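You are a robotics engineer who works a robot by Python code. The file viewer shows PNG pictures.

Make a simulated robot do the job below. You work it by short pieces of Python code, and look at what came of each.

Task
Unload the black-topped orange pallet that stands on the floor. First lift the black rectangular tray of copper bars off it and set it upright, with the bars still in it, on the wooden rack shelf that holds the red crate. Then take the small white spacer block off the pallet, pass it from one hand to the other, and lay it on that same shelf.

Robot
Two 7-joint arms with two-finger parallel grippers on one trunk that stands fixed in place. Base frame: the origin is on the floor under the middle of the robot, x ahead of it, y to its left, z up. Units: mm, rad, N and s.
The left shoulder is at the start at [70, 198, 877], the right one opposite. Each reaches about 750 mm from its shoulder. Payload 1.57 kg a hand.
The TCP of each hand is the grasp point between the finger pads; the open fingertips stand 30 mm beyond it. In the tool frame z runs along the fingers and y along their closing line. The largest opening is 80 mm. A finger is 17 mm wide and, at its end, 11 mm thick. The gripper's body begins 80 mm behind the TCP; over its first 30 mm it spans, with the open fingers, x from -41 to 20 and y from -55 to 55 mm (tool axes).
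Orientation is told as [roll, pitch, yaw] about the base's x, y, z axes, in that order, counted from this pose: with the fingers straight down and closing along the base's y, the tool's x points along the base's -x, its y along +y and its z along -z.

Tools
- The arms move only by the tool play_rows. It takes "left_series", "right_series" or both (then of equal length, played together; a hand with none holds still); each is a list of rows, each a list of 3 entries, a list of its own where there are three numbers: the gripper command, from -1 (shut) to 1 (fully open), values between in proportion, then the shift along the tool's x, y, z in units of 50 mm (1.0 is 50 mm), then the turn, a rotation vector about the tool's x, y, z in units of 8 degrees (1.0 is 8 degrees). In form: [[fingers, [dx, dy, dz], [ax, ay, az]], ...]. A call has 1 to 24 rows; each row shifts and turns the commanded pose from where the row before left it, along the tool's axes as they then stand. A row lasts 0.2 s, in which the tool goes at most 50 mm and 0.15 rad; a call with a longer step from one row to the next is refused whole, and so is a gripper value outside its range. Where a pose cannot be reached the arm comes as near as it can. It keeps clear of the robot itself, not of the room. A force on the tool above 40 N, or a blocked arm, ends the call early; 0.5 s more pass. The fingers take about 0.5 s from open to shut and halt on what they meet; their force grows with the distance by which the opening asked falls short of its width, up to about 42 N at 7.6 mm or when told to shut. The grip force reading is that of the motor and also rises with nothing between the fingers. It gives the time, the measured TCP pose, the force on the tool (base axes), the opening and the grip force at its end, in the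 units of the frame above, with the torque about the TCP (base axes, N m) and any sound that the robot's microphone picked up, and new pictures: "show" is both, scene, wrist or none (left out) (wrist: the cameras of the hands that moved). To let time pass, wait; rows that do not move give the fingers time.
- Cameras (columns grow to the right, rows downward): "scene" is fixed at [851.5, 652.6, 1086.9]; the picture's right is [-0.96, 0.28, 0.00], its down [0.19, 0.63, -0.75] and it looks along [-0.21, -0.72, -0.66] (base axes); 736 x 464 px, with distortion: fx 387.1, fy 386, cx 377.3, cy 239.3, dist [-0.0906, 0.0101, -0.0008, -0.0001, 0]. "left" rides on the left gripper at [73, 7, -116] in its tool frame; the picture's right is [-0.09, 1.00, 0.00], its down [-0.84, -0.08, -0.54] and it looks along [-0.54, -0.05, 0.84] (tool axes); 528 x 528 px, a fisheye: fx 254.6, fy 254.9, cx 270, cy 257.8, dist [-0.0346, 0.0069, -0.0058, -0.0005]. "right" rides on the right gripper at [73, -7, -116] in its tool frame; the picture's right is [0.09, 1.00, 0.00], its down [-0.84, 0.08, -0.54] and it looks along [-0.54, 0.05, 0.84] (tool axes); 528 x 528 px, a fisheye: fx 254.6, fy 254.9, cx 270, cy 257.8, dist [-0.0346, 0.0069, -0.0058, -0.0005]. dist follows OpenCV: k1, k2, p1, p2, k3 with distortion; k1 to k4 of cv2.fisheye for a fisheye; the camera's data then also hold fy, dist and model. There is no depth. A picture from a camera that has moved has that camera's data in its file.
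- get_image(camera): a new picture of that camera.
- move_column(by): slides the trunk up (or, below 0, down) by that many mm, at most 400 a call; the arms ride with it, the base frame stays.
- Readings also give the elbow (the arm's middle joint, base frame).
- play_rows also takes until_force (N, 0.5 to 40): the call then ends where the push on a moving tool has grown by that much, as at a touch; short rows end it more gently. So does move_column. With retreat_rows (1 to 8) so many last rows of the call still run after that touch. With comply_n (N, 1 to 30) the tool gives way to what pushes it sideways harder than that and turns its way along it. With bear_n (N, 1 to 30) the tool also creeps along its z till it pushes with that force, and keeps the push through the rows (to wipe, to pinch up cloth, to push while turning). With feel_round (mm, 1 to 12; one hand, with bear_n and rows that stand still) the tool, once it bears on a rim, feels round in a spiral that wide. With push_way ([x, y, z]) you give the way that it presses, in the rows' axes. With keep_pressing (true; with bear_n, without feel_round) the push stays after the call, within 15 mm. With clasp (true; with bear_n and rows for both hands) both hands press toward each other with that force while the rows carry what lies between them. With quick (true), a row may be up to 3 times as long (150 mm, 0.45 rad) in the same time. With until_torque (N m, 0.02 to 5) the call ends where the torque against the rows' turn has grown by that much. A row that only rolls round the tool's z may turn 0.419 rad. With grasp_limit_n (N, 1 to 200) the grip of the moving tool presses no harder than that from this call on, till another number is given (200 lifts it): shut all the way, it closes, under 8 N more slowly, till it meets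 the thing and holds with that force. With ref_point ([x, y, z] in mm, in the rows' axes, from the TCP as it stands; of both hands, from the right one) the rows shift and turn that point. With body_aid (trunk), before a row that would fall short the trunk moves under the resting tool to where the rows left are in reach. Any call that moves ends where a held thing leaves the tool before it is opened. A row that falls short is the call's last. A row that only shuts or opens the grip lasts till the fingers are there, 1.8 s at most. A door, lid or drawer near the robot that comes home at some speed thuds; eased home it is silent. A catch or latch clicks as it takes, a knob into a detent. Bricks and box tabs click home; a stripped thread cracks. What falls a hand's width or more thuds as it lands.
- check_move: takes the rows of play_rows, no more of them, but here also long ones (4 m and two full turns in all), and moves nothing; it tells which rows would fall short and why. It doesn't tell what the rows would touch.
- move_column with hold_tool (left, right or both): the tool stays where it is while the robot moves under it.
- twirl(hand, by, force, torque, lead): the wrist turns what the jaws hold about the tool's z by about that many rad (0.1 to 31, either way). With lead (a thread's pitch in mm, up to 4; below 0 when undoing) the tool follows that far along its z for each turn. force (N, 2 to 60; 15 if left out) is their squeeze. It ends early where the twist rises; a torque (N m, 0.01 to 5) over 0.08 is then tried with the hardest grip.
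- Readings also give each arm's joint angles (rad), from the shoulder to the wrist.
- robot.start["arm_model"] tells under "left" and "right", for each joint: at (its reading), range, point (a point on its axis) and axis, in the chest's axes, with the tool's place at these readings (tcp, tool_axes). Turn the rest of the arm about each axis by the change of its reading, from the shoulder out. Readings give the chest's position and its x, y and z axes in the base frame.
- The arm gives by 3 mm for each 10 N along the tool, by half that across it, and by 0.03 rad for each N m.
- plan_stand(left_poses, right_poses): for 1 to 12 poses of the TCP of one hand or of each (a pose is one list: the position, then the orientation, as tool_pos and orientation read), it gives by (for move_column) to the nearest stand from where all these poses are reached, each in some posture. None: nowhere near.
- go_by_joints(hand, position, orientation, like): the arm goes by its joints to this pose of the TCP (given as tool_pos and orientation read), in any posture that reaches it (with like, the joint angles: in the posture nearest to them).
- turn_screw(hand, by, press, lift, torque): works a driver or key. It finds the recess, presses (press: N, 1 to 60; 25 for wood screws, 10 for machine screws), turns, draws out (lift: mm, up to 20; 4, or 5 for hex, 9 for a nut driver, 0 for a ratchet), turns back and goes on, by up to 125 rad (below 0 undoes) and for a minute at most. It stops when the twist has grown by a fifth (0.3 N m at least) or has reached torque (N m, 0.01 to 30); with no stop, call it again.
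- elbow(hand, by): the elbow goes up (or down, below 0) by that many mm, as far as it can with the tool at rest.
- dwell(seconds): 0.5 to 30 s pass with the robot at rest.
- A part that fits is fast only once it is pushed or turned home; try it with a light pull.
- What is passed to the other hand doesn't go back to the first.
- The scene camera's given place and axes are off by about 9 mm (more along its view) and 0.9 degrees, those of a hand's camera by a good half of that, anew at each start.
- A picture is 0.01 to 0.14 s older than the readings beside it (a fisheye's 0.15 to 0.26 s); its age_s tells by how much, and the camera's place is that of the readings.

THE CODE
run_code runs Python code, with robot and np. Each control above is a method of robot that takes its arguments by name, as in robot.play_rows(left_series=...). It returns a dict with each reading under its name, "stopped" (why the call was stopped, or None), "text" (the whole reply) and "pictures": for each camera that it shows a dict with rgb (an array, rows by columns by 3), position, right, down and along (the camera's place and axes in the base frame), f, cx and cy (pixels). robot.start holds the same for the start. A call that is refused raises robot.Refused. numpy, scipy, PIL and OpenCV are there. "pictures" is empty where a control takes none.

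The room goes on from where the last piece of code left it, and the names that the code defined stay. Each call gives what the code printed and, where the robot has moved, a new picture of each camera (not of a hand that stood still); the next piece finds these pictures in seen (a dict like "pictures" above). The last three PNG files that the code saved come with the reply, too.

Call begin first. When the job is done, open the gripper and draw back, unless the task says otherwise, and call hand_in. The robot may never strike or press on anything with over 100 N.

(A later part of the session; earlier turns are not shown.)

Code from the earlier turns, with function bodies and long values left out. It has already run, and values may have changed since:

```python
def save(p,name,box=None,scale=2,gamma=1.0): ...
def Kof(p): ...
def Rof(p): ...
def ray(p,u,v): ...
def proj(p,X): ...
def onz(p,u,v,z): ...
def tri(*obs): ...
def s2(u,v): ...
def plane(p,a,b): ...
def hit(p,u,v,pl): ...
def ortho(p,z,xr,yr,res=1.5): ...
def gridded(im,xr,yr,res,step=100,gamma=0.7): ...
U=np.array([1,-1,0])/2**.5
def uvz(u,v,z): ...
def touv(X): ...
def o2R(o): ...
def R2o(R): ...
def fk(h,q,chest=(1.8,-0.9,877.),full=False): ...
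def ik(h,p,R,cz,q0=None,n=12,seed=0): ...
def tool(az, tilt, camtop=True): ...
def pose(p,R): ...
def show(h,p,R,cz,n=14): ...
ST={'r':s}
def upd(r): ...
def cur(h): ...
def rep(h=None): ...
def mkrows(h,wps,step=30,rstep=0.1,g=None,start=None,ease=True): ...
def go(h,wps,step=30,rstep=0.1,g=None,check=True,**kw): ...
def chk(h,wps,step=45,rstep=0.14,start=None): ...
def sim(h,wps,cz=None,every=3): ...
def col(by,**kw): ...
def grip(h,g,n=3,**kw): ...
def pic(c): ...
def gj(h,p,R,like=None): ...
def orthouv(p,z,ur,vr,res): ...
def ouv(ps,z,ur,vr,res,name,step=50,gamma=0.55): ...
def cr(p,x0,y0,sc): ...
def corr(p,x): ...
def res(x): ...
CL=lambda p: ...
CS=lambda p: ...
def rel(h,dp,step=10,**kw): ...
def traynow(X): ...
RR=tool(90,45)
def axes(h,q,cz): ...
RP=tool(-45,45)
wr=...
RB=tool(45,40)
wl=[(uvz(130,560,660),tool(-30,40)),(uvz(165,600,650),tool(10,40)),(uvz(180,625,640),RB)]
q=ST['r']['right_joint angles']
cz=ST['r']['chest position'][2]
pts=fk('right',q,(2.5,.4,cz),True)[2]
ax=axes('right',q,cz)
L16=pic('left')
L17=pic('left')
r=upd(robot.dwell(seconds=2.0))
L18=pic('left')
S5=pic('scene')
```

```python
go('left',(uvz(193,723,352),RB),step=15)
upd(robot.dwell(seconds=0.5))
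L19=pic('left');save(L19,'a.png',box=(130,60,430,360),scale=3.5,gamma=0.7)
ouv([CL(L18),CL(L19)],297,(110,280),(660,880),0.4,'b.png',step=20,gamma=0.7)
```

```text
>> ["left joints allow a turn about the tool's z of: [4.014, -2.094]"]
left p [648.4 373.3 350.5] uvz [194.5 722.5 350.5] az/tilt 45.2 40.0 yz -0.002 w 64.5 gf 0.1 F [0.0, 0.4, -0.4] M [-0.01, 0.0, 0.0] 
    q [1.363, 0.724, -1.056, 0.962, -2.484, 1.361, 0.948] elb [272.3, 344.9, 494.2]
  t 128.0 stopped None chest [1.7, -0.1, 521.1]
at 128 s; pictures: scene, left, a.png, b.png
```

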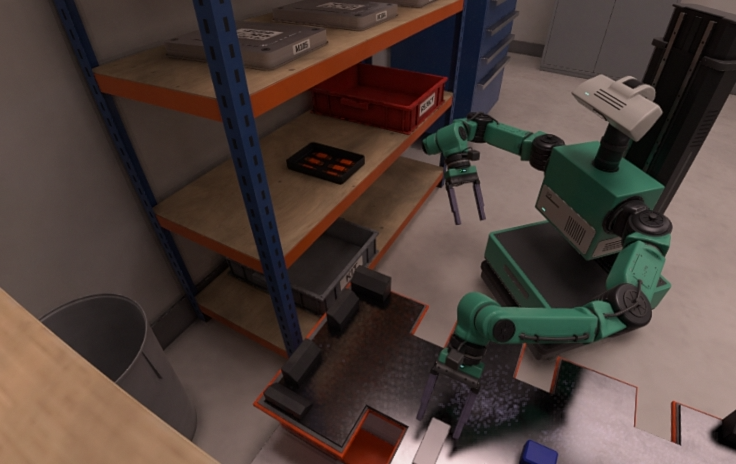

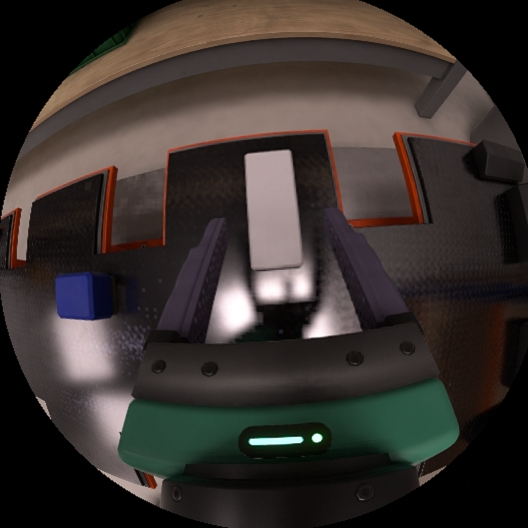

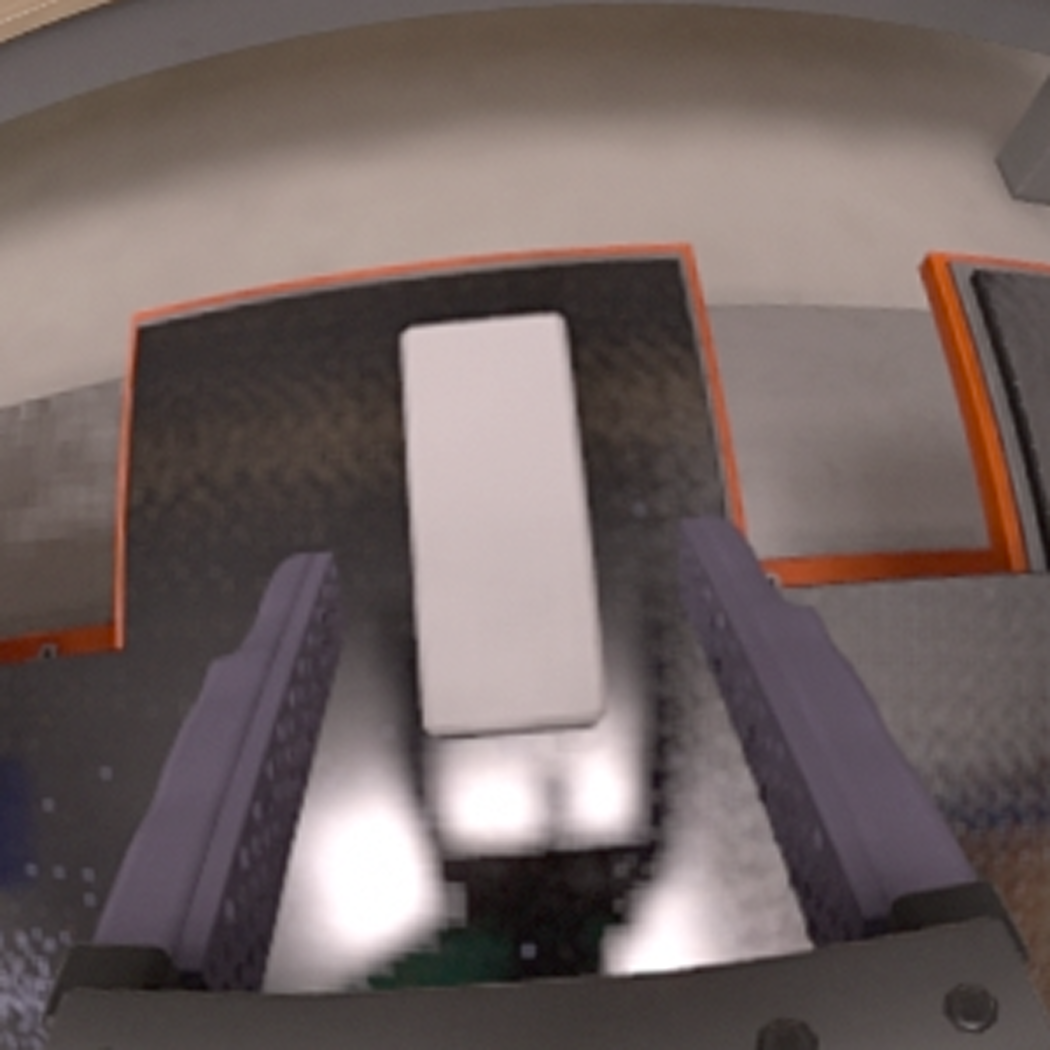

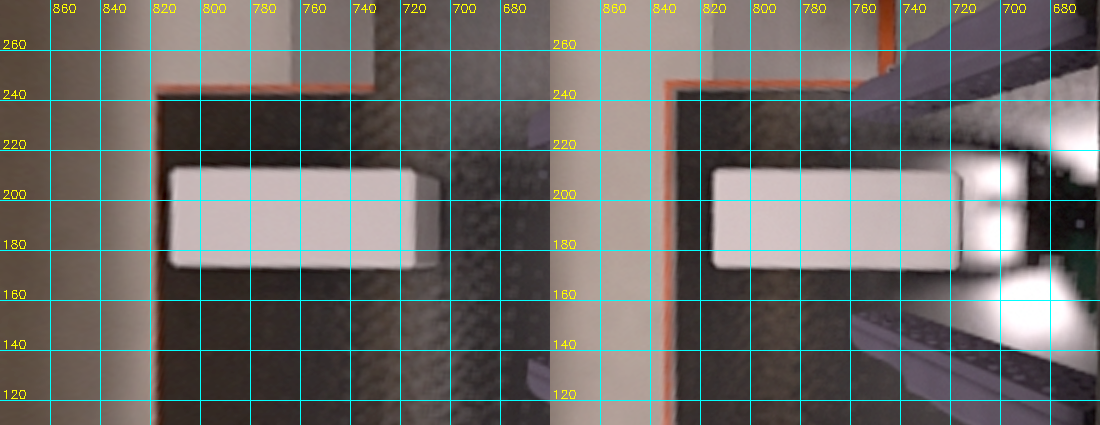

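```python
r=go('left',(uvz(192.7,726,310.5),RB),step=4,until_force=4)
upd(robot.dwell(seconds=0.5));rep('left')
L20=pic('left');save(L20,'a.png',box=(130,60,430,360),scale=3.5,gamma=0.7)
```

```text
>> ["left joints allow a turn about the tool's z of: [4.014, -2.094]"]
left p [647.7 379.3 311.2] uvz [189.8 726.2 311.2] az/tilt 45.2 40.0 yz -0.001 w 64.5 gf 0.0 F [-1.1, -0.1, 0.1] M [-0.04, 0.0, -0.02] 
    q [1.297, 0.716, -1.07, 0.927, -2.498, 1.274, 0.977] elb [270.9, 342.2, 479.8]
  t 131.0 stopped None chest [1.7, -0.0, 521.1]
left p [647.7 379.1 311.3] uvz [189.9 726.1 311.3] az/tilt 45.2 40.0 yz -0.001 w 64.5 gf 0.0 F [0.3, -0.8, 0.7] M [0.02, 0.0, 0.0] 
    q [1.297, 0.716, -1.068, 0.929, -2.498, 1.274, 0.977] elb [270.9, 342.2, 479.8]
  t 131.5 stopped None chest [1.7, -0.1, 521.1]
at 132 s; pictures: scene, left, a.png
```

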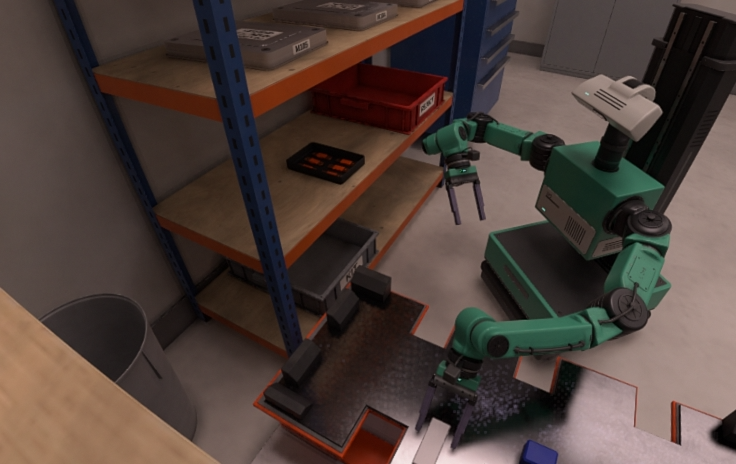

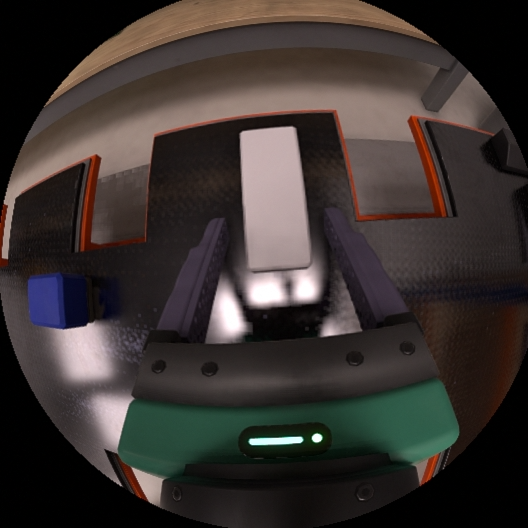

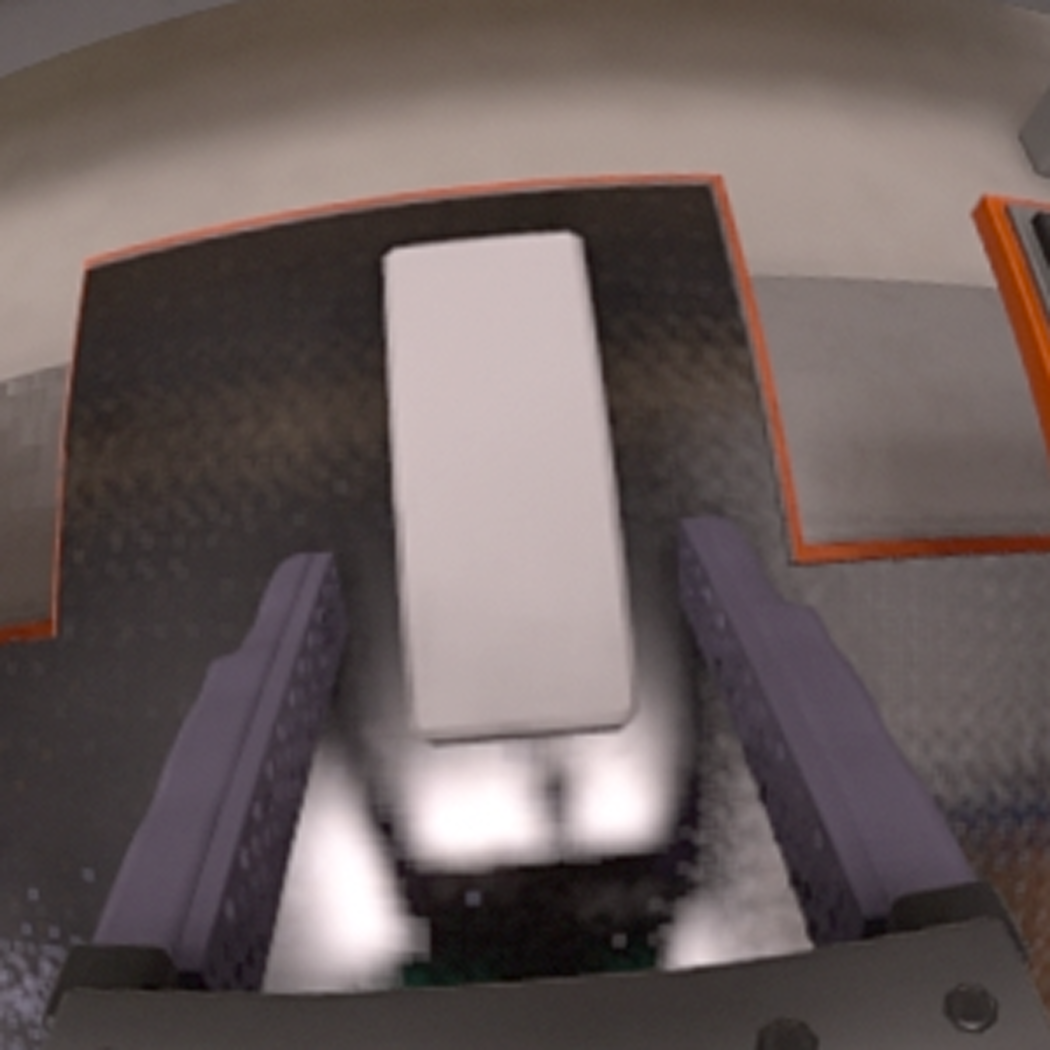

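```python
rel('left',U*1.5+[0,0,-0.8],step=2)
grip('left',0.15,2);grip('left',-1.0,5,grasp_limit_n=30)
pgb,Rgb=cur('left')
L21=pic('left')
if ST['r']['left_width']>33:
    rel('left',[0,0,40],step=6)
upd(robot.dwell(seconds=0.6));rep('left')
L22=pic('left');save(L21,'a.png',box=(160,80,400,320),scale=3,gamma=0.7);save(L22,'b.png',box=(160,80,400,320),scale=3,gamma=0.7)
```

```text
>> ["left joints allow a turn about the tool's z of: [4.014, -2.094]"]
left p [651.8 376.7 310.4] uvz [194.5 727.3 310.4] az/tilt 45.1 40.0 yz -0.001 w 64.5 gf 0.1 F [-0.3, 0.1, 0.1] M [0.02, 0.0, -0.02] 
    q [1.297, 0.707, -1.068, 0.915, -2.499, 1.269, 0.974] elb [270.7, 341.0, 480.3]
  t 132.0 stopped None chest [1.7, -0.1, 521.1]
left p [651.9 376.2 310.8] uvz [194.9 727.  310.8] az/tilt 44.8 40.0 yz -0.002 w 46.4 gf 0.1 F [0.6, 0.1, 0.6] M [0.01, 0.02, -0.01] 
    q [1.297, 0.707, -1.068, 0.915, -2.498, 1.269, 0.969] elb [270.7, 341.0, 480.3]
  t 132.8 stopped None chest [1.7, -0.1, 521.1]
left p [651.5 377.8 311.4] uvz [193.5 727.8 311.4] az/tilt 44.8 40.0 yz -0.002 w 39.4 gf 27.2 F [-0.9, -0.1, 0.2] M [-0.03, 0.0, 0.01] 
    q [1.299, 0.707, -1.068, 0.913, -2.498, 1.269, 0.967] elb [271.4, 342.2, 479.1]
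  t 134.4 stopped None chest [1.7, -0.1, 521.1]
  >> ["left joints allow a turn about the tool's z of: [4.014, -2.094]"]
left p [650.9 376.7 350.6] uvz [193.9 726.6 350.6] az/tilt 45.2 39.8 yz -0.004 w 39.4 gf 27.4 F [-0.1, 0.1, -1.8] M [-0.07, 0.06, 0.02] 
    q [1.368, 0.717, -1.054, 0.932, -2.48, 1.347, 0.923] elb [270.2, 345.8, 493.0]
  t 136.3 stopped None chest [1.8, -0.0, 521.1]
left p [651.  376.6 350.8] uvz [194.  726.6 350.8] az/tilt 44.9 39.8 yz -0.002 w 39.4 gf 27.8 F [0.0, -0.2, -1.2] M [-0.02, 0.05, 0.02] 
    q [1.368, 0.717, -1.054, 0.932, -2.48, 1.347, 0.923] elb [272.8, 344.3, 493.2]
  t 136.9 stopped None chest [1.8, -0.0, 521.1]
at 137 s; pictures: scene, left, a.png, b.png
```

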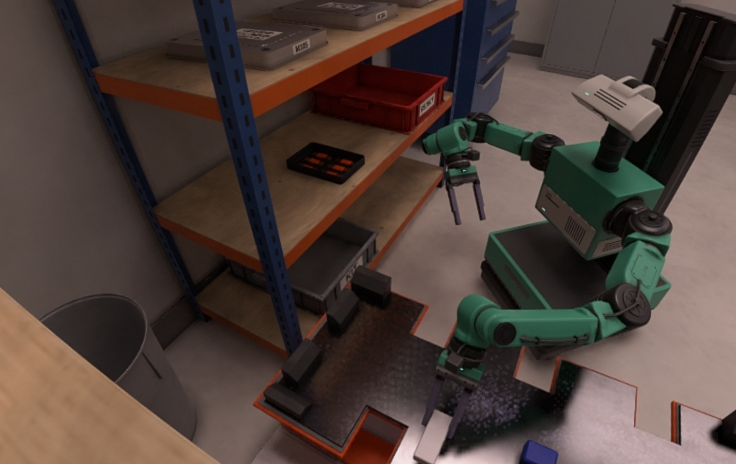

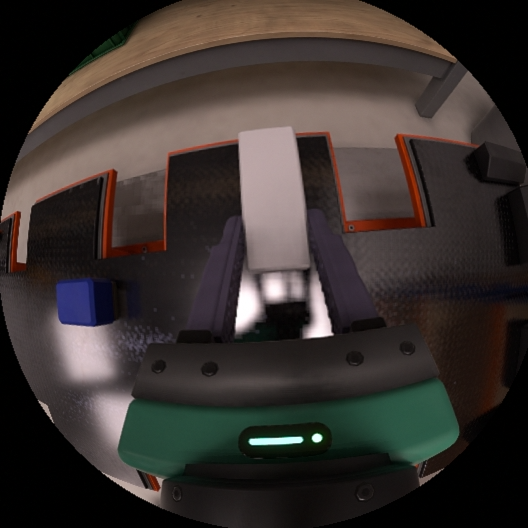

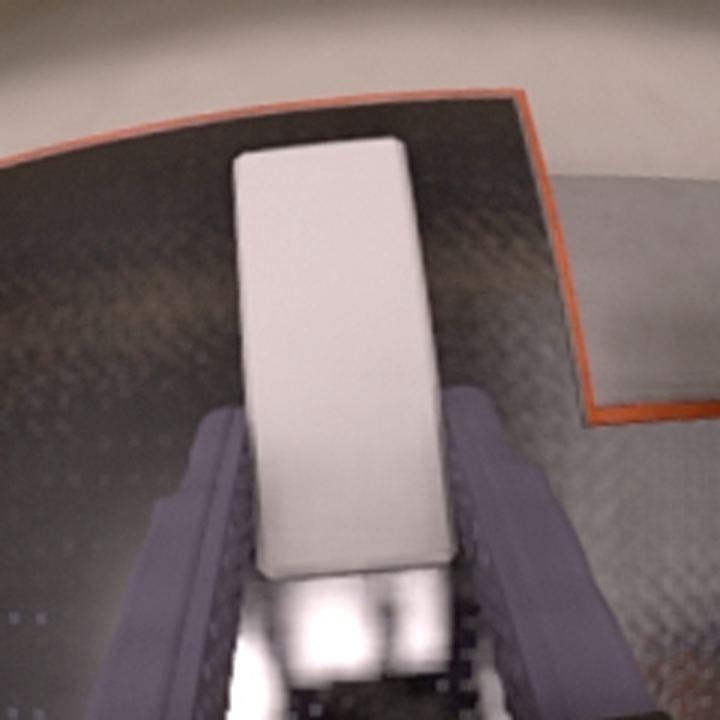

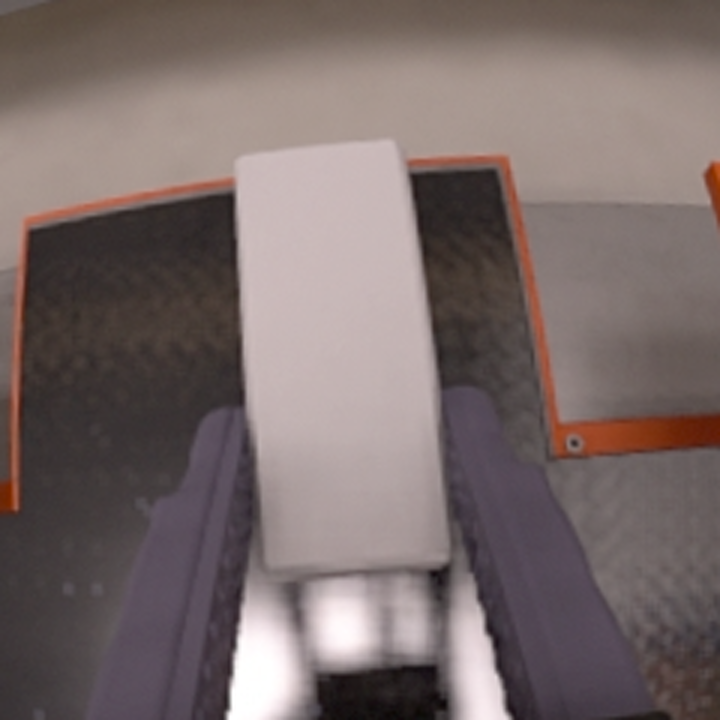

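```python
grip('left',-1.0,2,grasp_limit_n=200)
go('left',(uvz(185,680,410),RB),step=15)
col(230)
wl=[(np.array([540,290,640.]),tool(0,40)),(np.array([480,230,640.]),tool(-45,40)),(np.array([420,150,640.]),tool(-90,40))]
chk('left',wl);go('left',wl,step=22,rstep=0.09)
go('right',(np.array([420,-10,660.]),tool(90,45)),step=15,g=0.65)
upd(robot.dwell(seconds=0.5));rep()
R13=pic('right');L23=pic('left');save(R13,'a.png',box=(130,40,430,340),scale=3.5,gamma=0.7)
```

```text
left p [650.7 376.3 351. ] uvz [194.  726.2 351. ] az/tilt 44.9 40.1 yz -0.002 w 39.2 gf 41.6 F [0.6, 0.4, -0.4] M [-0.01, 0.06, -0.01] 
    q [1.367, 0.721, -1.054, 0.941, -2.48, 1.347, 0.929] elb [271.5, 345.2, 494.6]
  t 137.6 stopped None chest [1.8, -0.0, 521.1]
  >> ["left joints allow a turn about the tool's z of: [4.014, -2.094]"]
left p [611.3 353.  409.1] uvz [182.6 681.9 409.1] az/tilt 45.3 39.8 yz -0.001 w 39.2 gf 40.9 F [-0.1, 0.4, -2.2] M [-0.03, 0.06, 0.02] 
    q [1.428, 0.833, -1.044, 1.239, -2.431, 1.581, 1.007] elb [256.9, 368.3, 509.5]
  t 139.2 stopped None chest [1.7, -0.0, 521.1]
left p [612.6 351.2 639.6] uvz [184.8 681.5 639.6] az/tilt 45.1 40.0 yz -0.0 w 39.2 gf 41.6 F [0.5, -0.1, -0.3] M [-0.04, 0.05, -0.01] 
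    q [1.428, 0.831, -1.04, 1.237, -2.433, 1.583, 1.004] elb [256.4, 367.3, 738.6]
right p [385.1 -80.3 679. ] uvz [329.1 215.5 679. ] az/tilt 89.7 44.9 yz 0.001 w 62.2 gf 0.1 F [0.2, 0.9, -0.7] M [-0.01, -0.01, 0.01] 
    q [1.45, 1.201, -1.278, 1.913, -0.955, 1.239, -0.906] elb [184.2, -423.4, 743.1]
  t 142.6 stopped None chest [2.3, 0.6, 750.0]
every row is in reach
  >> ["left joints allow a turn about the tool's z of: [2.094, -3.84]"]
  >> ["left joints allow a turn about the tool's z of: [1.92, -4.189]"]
left p [417.9 149.2 641.7] uvz [190.  401.  641.7] az/tilt -89.8 40.0 yz 0.0 w 39.2 gf 41.3 F [0.3, 0.2, -1.3] M [0.03, 0.03, 0.03] 
    q [1.077, 1.173, -0.901, 1.707, -1.112, 1.47, -1.077] elb [181.5, 419.0, 711.4]
  t 149.0 stopped None chest [1.8, 0.5, 750.0]
  >> ["right joints allow a turn about the tool's z of: [4.363, -2.269]"]
right p [419.9  -9.8 659.8] uvz [303.8 290.  659.8] az/tilt 89.9 44.9 yz -0.002 w 66.1 gf 0.1 F [-0.4, 0.0, 0.0] M [-0.01, 0.03, 0.02] 
    q [1.457, 0.897, -1.333, 1.738, -1.072, 1.157, -0.813] elb [247.4, -374.5, 738.0]
  t 150.8 stopped None chest [2.0, 0.7, 750.0]
left p [419.  150.6 640.4] uvz [189.8 402.8 640.4] az/tilt -90.0 40.0 yz 0.002 w 39.2 gf 40.9 F [-0.1, -1.0, -1.3] M [0.06, -0.02, -0.01] 
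    q [1.077, 1.173, -0.901, 1.705, -1.112, 1.47, -1.077] elb [181.5, 419.0, 711.4]
right p [419.8  -9.9 659.9] uvz [303.8 289.8 659.9] az/tilt 89.7 44.9 yz -0.001 w 66.1 gf 0.1 F [0.3, -0.1, 0.5] M [-0.02, 0.0, 0.04] 
    q [1.457, 0.899, -1.332, 1.74, -1.072, 1.155, -0.813] elb [245.3, -376.7, 738.3]
  t 151.3 stopped None chest [2.0, 0.7, 750.0]
at 151 s; pictures: scene, right, left, a.png
```

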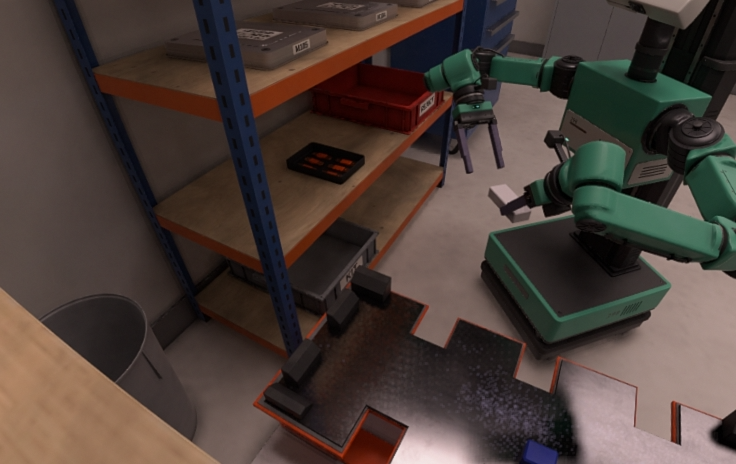

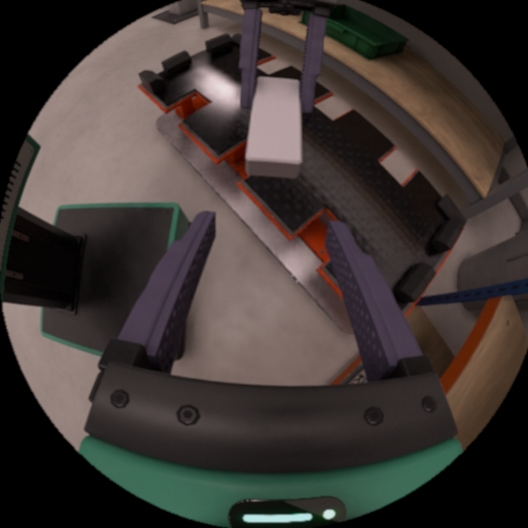

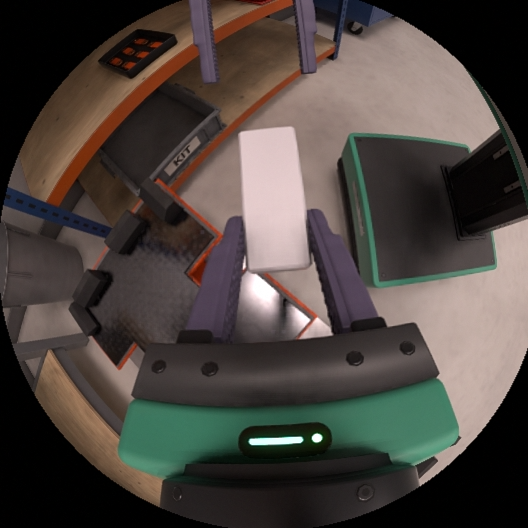

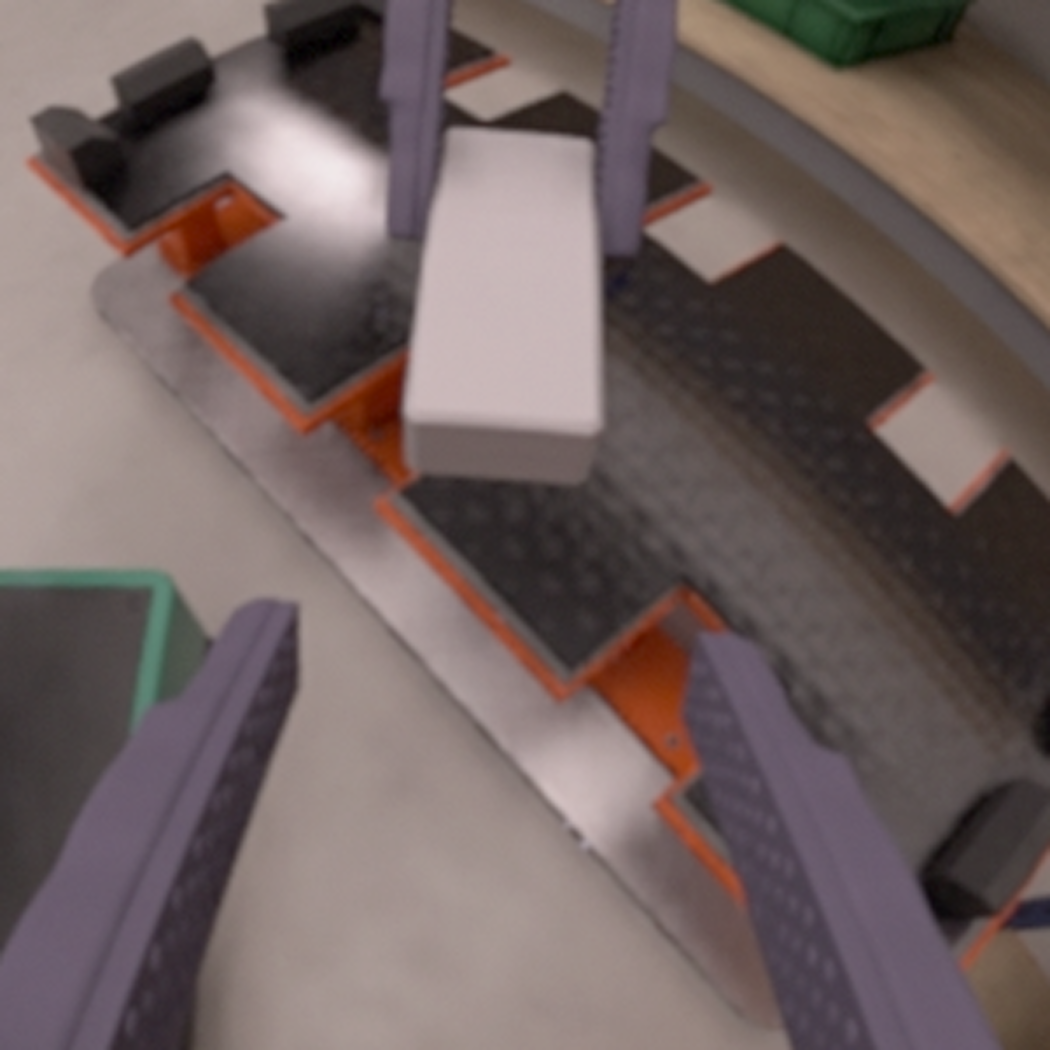

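```python
go('right',(np.array([420.5,25,640.]),RR),step=10)
r=go('right',(np.array([420.5,73,638.5]),RR),step=5,until_force=4)
upd(robot.dwell(seconds=0.5));rep()
R14=pic('right');L24=pic('left');save(R14,'a.png',box=(130,40,430,340),scale=3.5,gamma=0.7);save(pic('scene'),'b.png',box=(430,120,590,250),scale=6,gamma=0.6)
```

```text
>> ["right joints allow a turn about the tool's z of: [4.363, -2.269]"]
right p [420.1  23.8 639.2] uvz [280.2 313.9 639.2] az/tilt 90.4 45.0 yz -0.001 w 66.1 gf 0.1 F [0.0, 0.1, -0.5] M [0.0, 0.04, -0.01] 
    q [1.429, 0.801, -1.365, 1.716, -1.127, 1.084, -0.78] elb [263.4, -359.5, 728.1]
  t 152.9 stopped None chest [2.1, 0.8, 750.0]
  >> ["right joints allow a turn about the tool's z of: [4.538, -2.269]"]
right p [420.   73.5 638.9] uvz [245.  349.  638.9] az/tilt 90.0 45.2 yz -0.003 w 66.1 gf 0.1 F [-0.4, 0.8, 0.2] M [0.0, 0.03, 0.01] 
    q [1.463, 0.637, -1.395, 1.648, -1.189, 1.037, -0.674] elb [286.1, -324.8, 735.1]
  t 155.9 stopped None chest [2.1, 0.9, 750.0]
left p [419.  150.7 640.4] uvz [189.7 402.8 640.4] az/tilt -90.0 40.0 yz 0.002 w 39.2 gf 41.2 F [-0.2, -0.1, -2.2] M [0.06, 0.0, 0.02] 
    q [1.077, 1.173, -0.901, 1.705, -1.112, 1.47, -1.077] elb [181.5, 419.0, 711.4]
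right p [420.1  73.5 639. ] uvz [245.1 349.  639. ] az/tilt 90.0 45.2 yz -0.003 w 66.1 gf 0.0 F [0.0, 0.8, -0.8] M [0.0, 0.04, -0.02] 
    q [1.463, 0.637, -1.395, 1.646, -1.187, 1.037, -0.674] elb [286.1, -324.8, 735.1]
  t 156.4 stopped None chest [2.1, 0.9, 750.0]
at 156 s; pictures: scene, right, a.png, b.png
```

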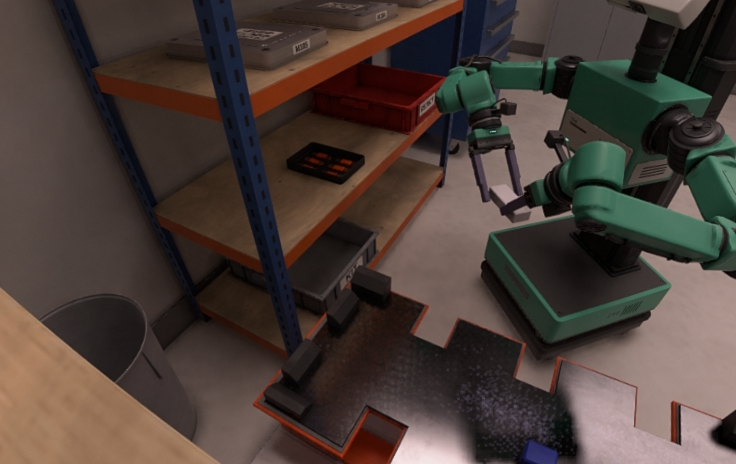

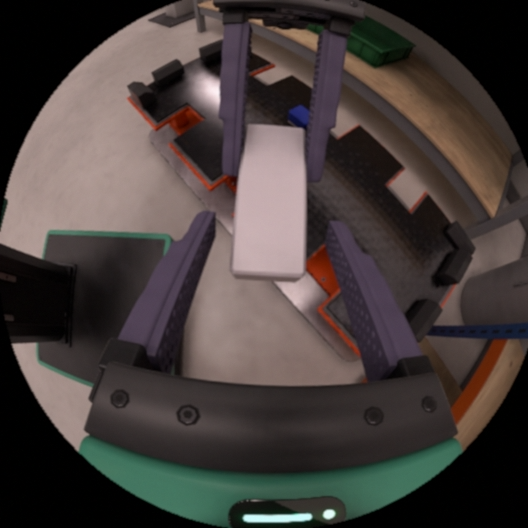

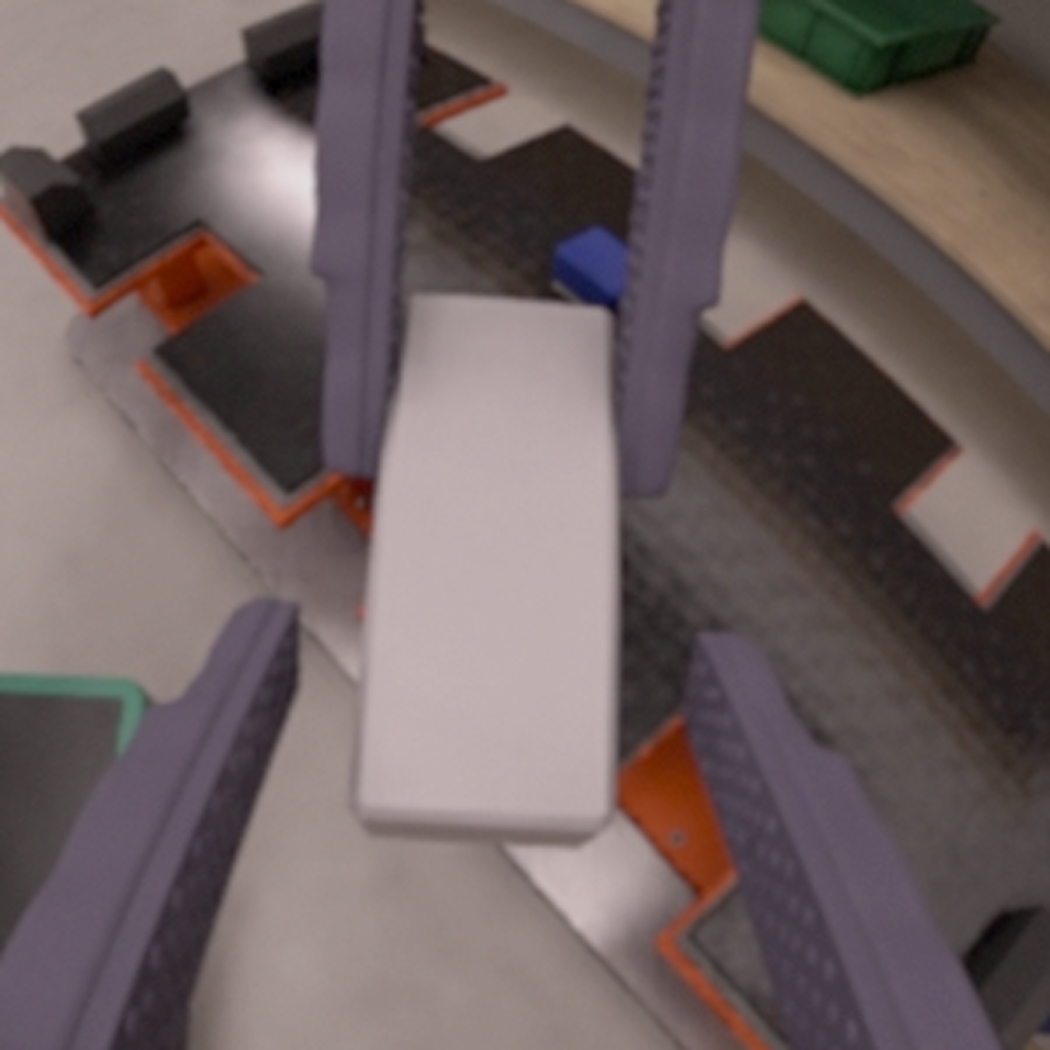

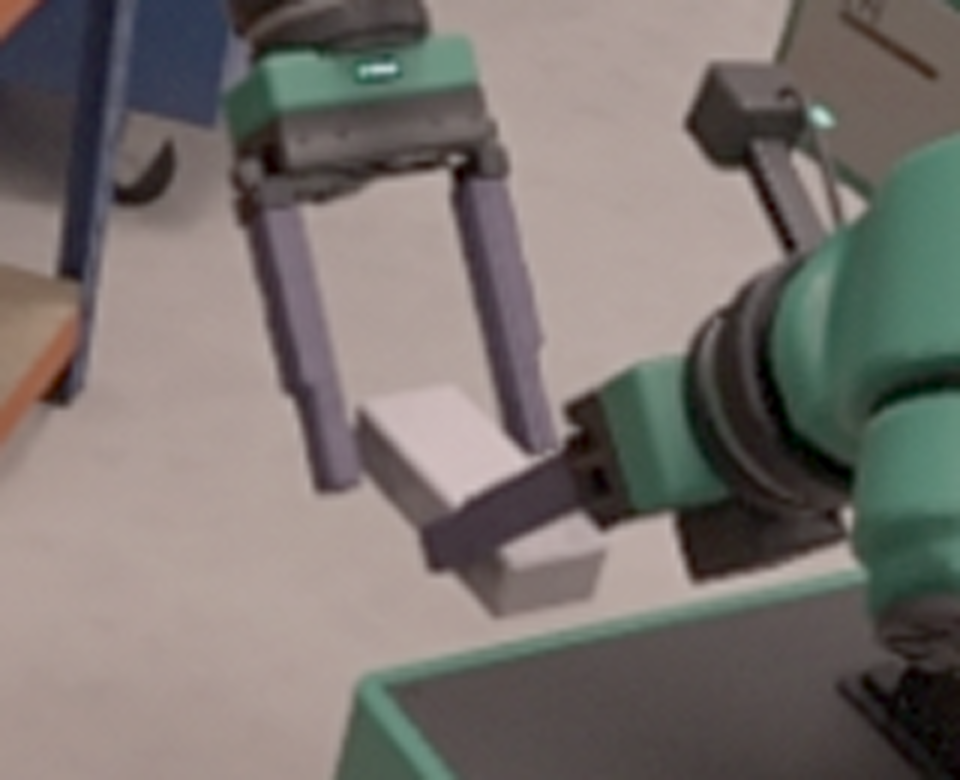

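```python
grip('right',0.15,2);grip('right',-1.0,5)
upd(robot.dwell(seconds=0.8));rep()
R15=pic('right')
r=ST['r']
if 36<r['right_width']<42 and r['right_grasp_force']>30:
    grip('left',0.65,4)
    upd(robot.dwell(seconds=0.6));rep()
    rel('left',[0,45,40],step=10)
    go('left',(np.array([420,310,720.]),tool(-75,40)),step=25)
upd(robot.dwell(seconds=0.5));rep('right')
R16=pic('right');save(R15,'a.png',box=(160,80,400,320),scale=3,gamma=0.7);save(R16,'b.png',box=(160,80,400,320),scale=3,gamma=0.7)
```

```text
right p [421.3  72.1 639.9] uvz [246.9 348.9 639.9] az/tilt 90.0 45.2 yz -0.004 w 46.1 gf 0.0 F [0.1, 0.0, 0.1] M [-0.02, -0.05, 0.01] 
    q [1.461, 0.637, -1.395, 1.644, -1.187, 1.037, -0.675] elb [286.1, -324.8, 735.1]
  t 157.4 stopped None chest [2.1, 0.9, 750.0]
right p [420.5  72.8 639.3] uvz [245.9 348.8 639.3] az/tilt 90.3 45.1 yz -0.002 w 39.1 gf 42.4 F [-2.2, -1.3, -0.7] M [0.01, 0.03, 0.06] 
    q [1.463, 0.635, -1.395, 1.646, -1.187, 1.04, -0.677] elb [285.0, -325.6, 733.1]
  t 158.8 stopped None chest [2.1, 0.9, 750.0]
left p [419.8 150.7 641. ] uvz [190.3 403.4 641. ] az/tilt -89.5 40.0 yz 0.001 w 39.2 gf 41.2 F [1.8, 0.4, -1.4] M [0.04, 0.01, 0.14] 
    q [1.077, 1.175, -0.899, 1.705, -1.112, 1.466, -1.073] elb [180.2, 422.0, 710.9]
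right p [420.5  72.8 639.3] uvz [245.9 348.8 639.3] az/tilt 90.3 45.1 yz -0.002 w 39.1 gf 42.4 F [-2.3, -0.4, 0.6] M [-0.01, -0.03, 0.08] 
    q [1.463, 0.635, -1.395, 1.646, -1.187, 1.04, -0.677] elb [285.0, -325.6, 733.1]
  t 159.6 stopped None chest [2.1, 0.9, 750.0]
left p [419.5 150.5 641.1] uvz [190.2 403.1 641.1] az/tilt -90.2 40.1 yz 0.001 w 66.2 gf 0.0 F [-0.2, -0.5, 0.1] M [-0.02, -0.01, -0.01] 
    q [1.077, 1.171, -0.901, 1.7, -1.11, 1.473, -1.08] elb [182.1, 419.1, 712.8]
  t 160.8 stopped None chest [2.1, 0.9, 750.0]
left p [419.5 150.4 641.1] uvz [190.3 403.  641.1] az/tilt -90.2 40.1 yz 0.001 w 66.2 gf 0.1 F [0.0, 0.4, 0.2] M [-0.02, 0.0, -0.01] 
    q [1.077, 1.171, -0.901, 1.7, -1.11, 1.473, -1.08] elb [182.1, 419.1, 712.8]
right p [420.9  72.7 639.4] uvz [246.2 349.  639.4] az/tilt 90.3 44.9 yz -0.003 w 39.1 gf 42.0 F [0.2, -0.1, 1.2] M [-0.05, 0.0, 0.0] 
    q [1.466, 0.635, -1.395, 1.644, -1.189, 1.04, -0.674] elb [285.0, -325.6, 733.1]
  t 161.4 stopped None chest [2.1, 0.9, 750.0]
  >> ["left joints allow a turn about the tool's z of: [1.92, -4.189]"]
left p [418.3 194.7 680.4] uvz [158.1 433.5 680.4] az/tilt -90.2 40.1 yz 0.001 w 66.2 gf 0.0 F [0.0, 0.1, 0.3] M [-0.02, -0.01, -0.01] 
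    q [1.141, 1.22, -0.845, 1.604, -1.049, 1.627, -1.134] elb [173.0, 424.1, 725.1]
  t 163.2 stopped None chest [2.1, 1.0, 750.0]
  >> ["left joints allow a turn about the tool's z of: [1.745, -4.189]"]
left p [419.7 311.2 721.7] uvz [ 76.7 516.8 721.7] az/tilt -75.0 39.9 yz -0.001 w 66.2 gf 0.0 F [0.7, -0.6, 0.3] M [-0.01, 0.01, 0.01] 
    q [1.161, 1.419, -0.763, 1.414, -1.012, 1.735, -1.171] elb [128.5, 444.1, 747.5]
  t 164.8 stopped None chest [1.8, 0.9, 750.1]
right p [420.8  72.9 639.4] uvz [246.  349.1 639.4] az/tilt 90.1 44.7 yz -0.002 w 39.1 gf 42.1 F [1.0, -0.6, 0.5] M [-0.03, 0.0, -0.01] 
    q [1.464, 0.635, -1.395, 1.644, -1.189, 1.04, -0.674] elb [285.0, -325.6, 733.1]
  t 165.3 stopped None chest [1.8, 0.9, 750.1]
at 165 s; pictures: scene, right, left, a.png, b.png
```

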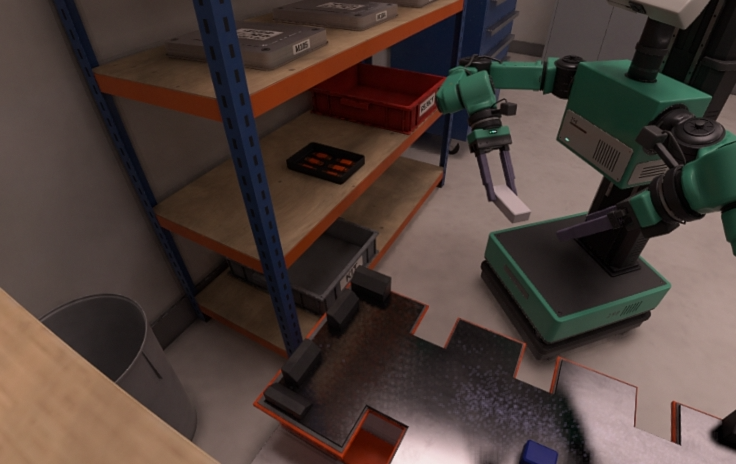

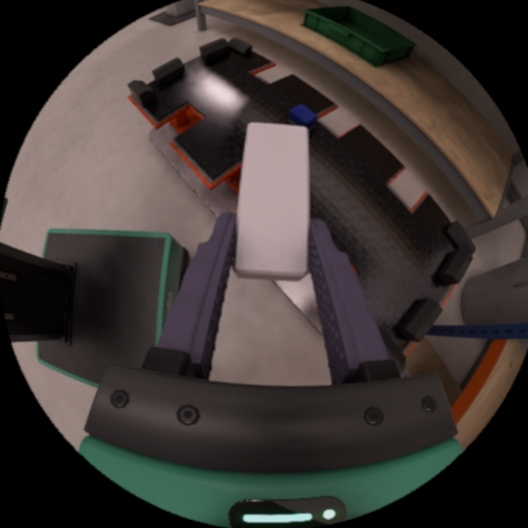

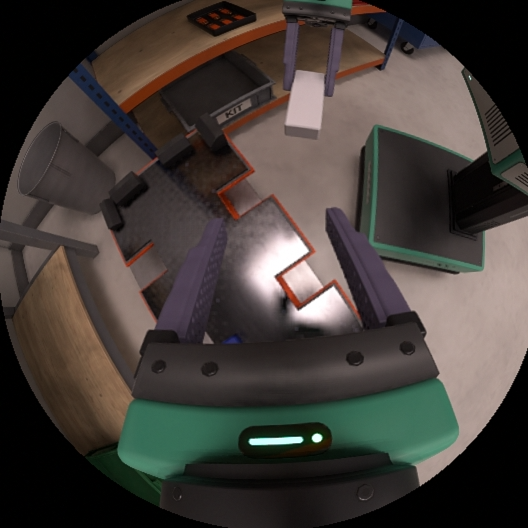

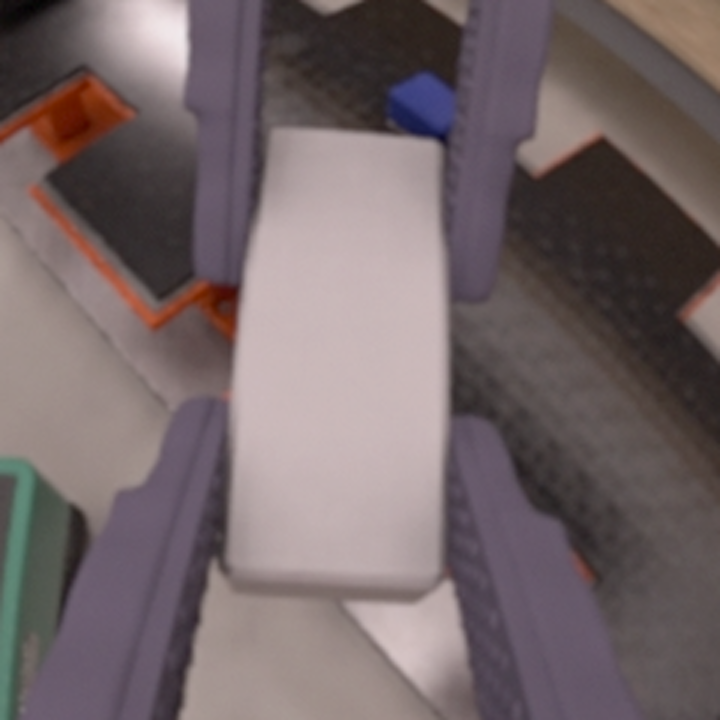

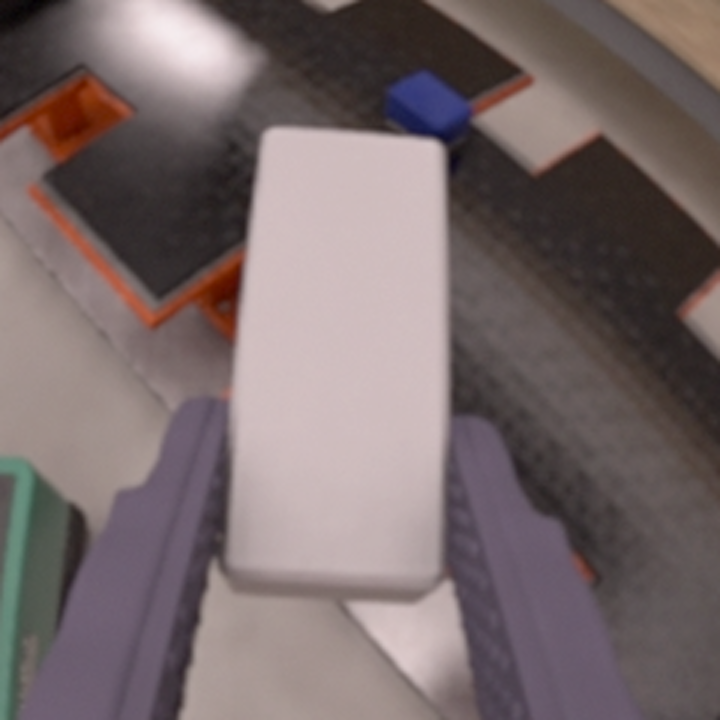

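```python
zc=630
wr=[(np.array([460,-20,zc]),tool(60,45)),(np.array([480,-85,zc]),tool(25,45)),(np.array([485,-145,zc-10]),tool(-10,45)),(uvz(510,170,zc-35),RP),(uvz(610,75,550),RP)]
chk('right',wr)
go('right',wr,step=22,rstep=0.09)
upd(robot.dwell(seconds=0.5))
R17=pic('right');save(R17,'a.png',scale=2,gamma=0.6)
```

```text
every row is in reach
  >> ["right joints allow a turn about the tool's z of: [1.571, -4.887]"]
  >> ["right joints allow a turn about the tool's z of: [1.571, -4.538]"]
right p [ 482.5 -377.6  548.3] uvz [608.2  74.2 548.3] az/tilt -44.9 44.7 yz -0.006 w 39.1 gf 42.3 F [0.2, 0.4, -0.5] M [0.05, 0.07, -0.01] 
    q [1.56, 1.379, -1.6, 1.948, -2.363, 1.391, 1.452] elb [147.6, -436.5, 749.7]
  t 173.8 stopped None chest [1.5, -1.4, 751.3]
at 174 s; pictures: scene, right, a.png
```

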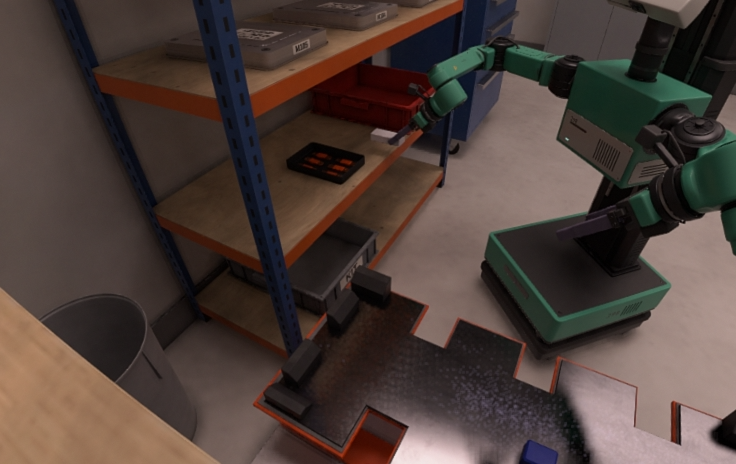

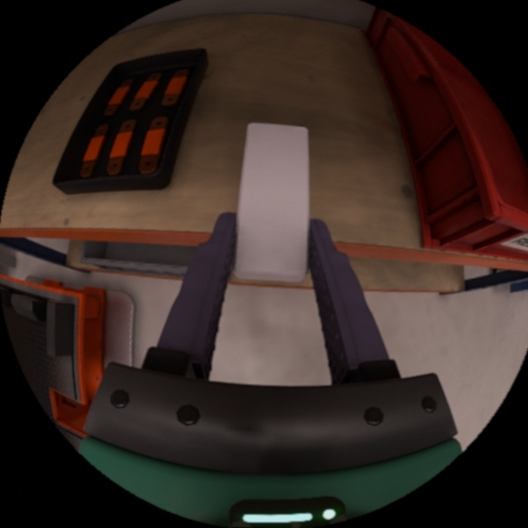

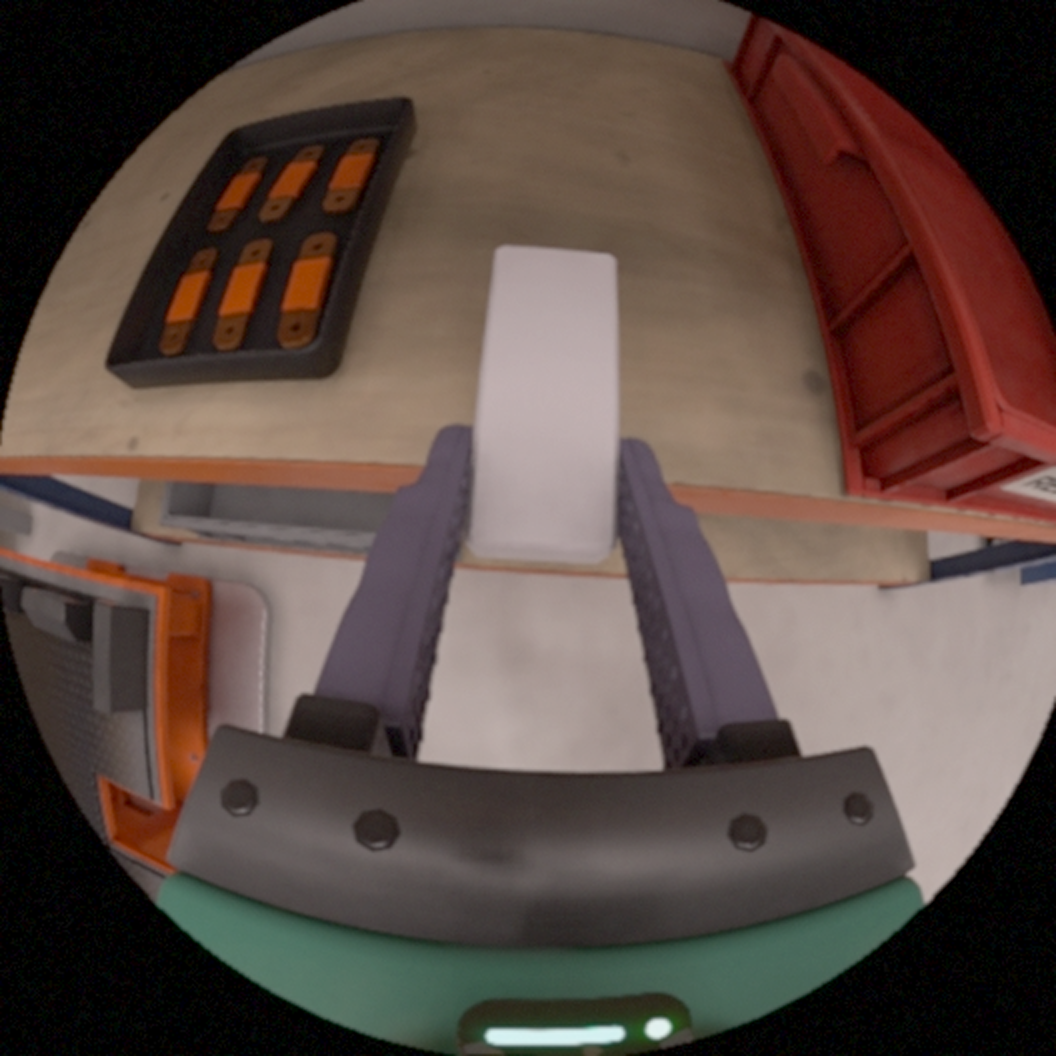

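```python
go('right',[(uvz(650,70,530),RP),(uvz(715,68,524),RP)],step=8,until_force=6)
if not ST['r']['stopped']:
    r=go('right',[(uvz(715,68,500),RP)],step=1.2,until_force=3.5)
upd(robot.dwell(seconds=0.6));rep('right')
R18=pic('right');save(R18,'a.png',scale=2,gamma=0.5);save(pic('scene'),'b.png',box=(280,80,440,200),scale=7,gamma=0.6)
```

```text
>> ["right joints allow a turn about the tool's z of: [1.745, -4.363]"]
right p [ 555.7 -458.7  524.1] uvz [717.3  68.6 524.1] az/tilt -45.2 44.9 yz 0.001 w 39.1 gf 42.4 F [0.4, 0.9, -0.2] M [0.04, 0.05, 0.02] 
    q [1.494, 1.232, -1.607, 1.438, -2.314, 1.093, 1.223] elb [177.0, -425.5, 744.5]
  t 179.3 stopped None chest [2.4, 0.1, 753.9]
  >> ["right joints allow a turn about the tool's z of: [1.745, -4.363]", "stopped in row 21 (right hand): the force on the tool changed by as much as was asked; the commanded pose now lies on the row's line, as far along as the tool got"]
right p [ 553.1 -456.2  504.1] uvz [713.7  68.5 504.1] az/tilt -44.6 45.2 yz -0.001 w 39.1 gf 42.0 F [-1.7, -0.9, 2.1] M [0.06, 0.13, 0.02] 
    q [1.45, 1.22, -1.618, 1.431, -2.346, 1.049, 1.265] elb [180.1, -426.3, 739.8]
  t 184.1 stopped stopped in row 21 (right hand): the force on the tool changed by as much as was asked; the commanded pose now lies on the row's line, as far along as the tool got chest [2.0, 0.3, 753.9]
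right p [ 553.1 -456.1  504.1] uvz [713.6  68.6 504.1] az/tilt -44.6 45.2 yz -0.001 w 39.1 gf 42.0 F [-0.4, -0.6, 2.0] M [0.04, 0.07, 0.04] 
    q [1.449, 1.22, -1.618, 1.431, -2.346, 1.049, 1.265] elb [180.1, -426.3, 739.8]
  t 184.7 stopped None chest [1.9, 0.3, 754.0]
at 185 s; pictures: scene, right, a.png, b.png
```

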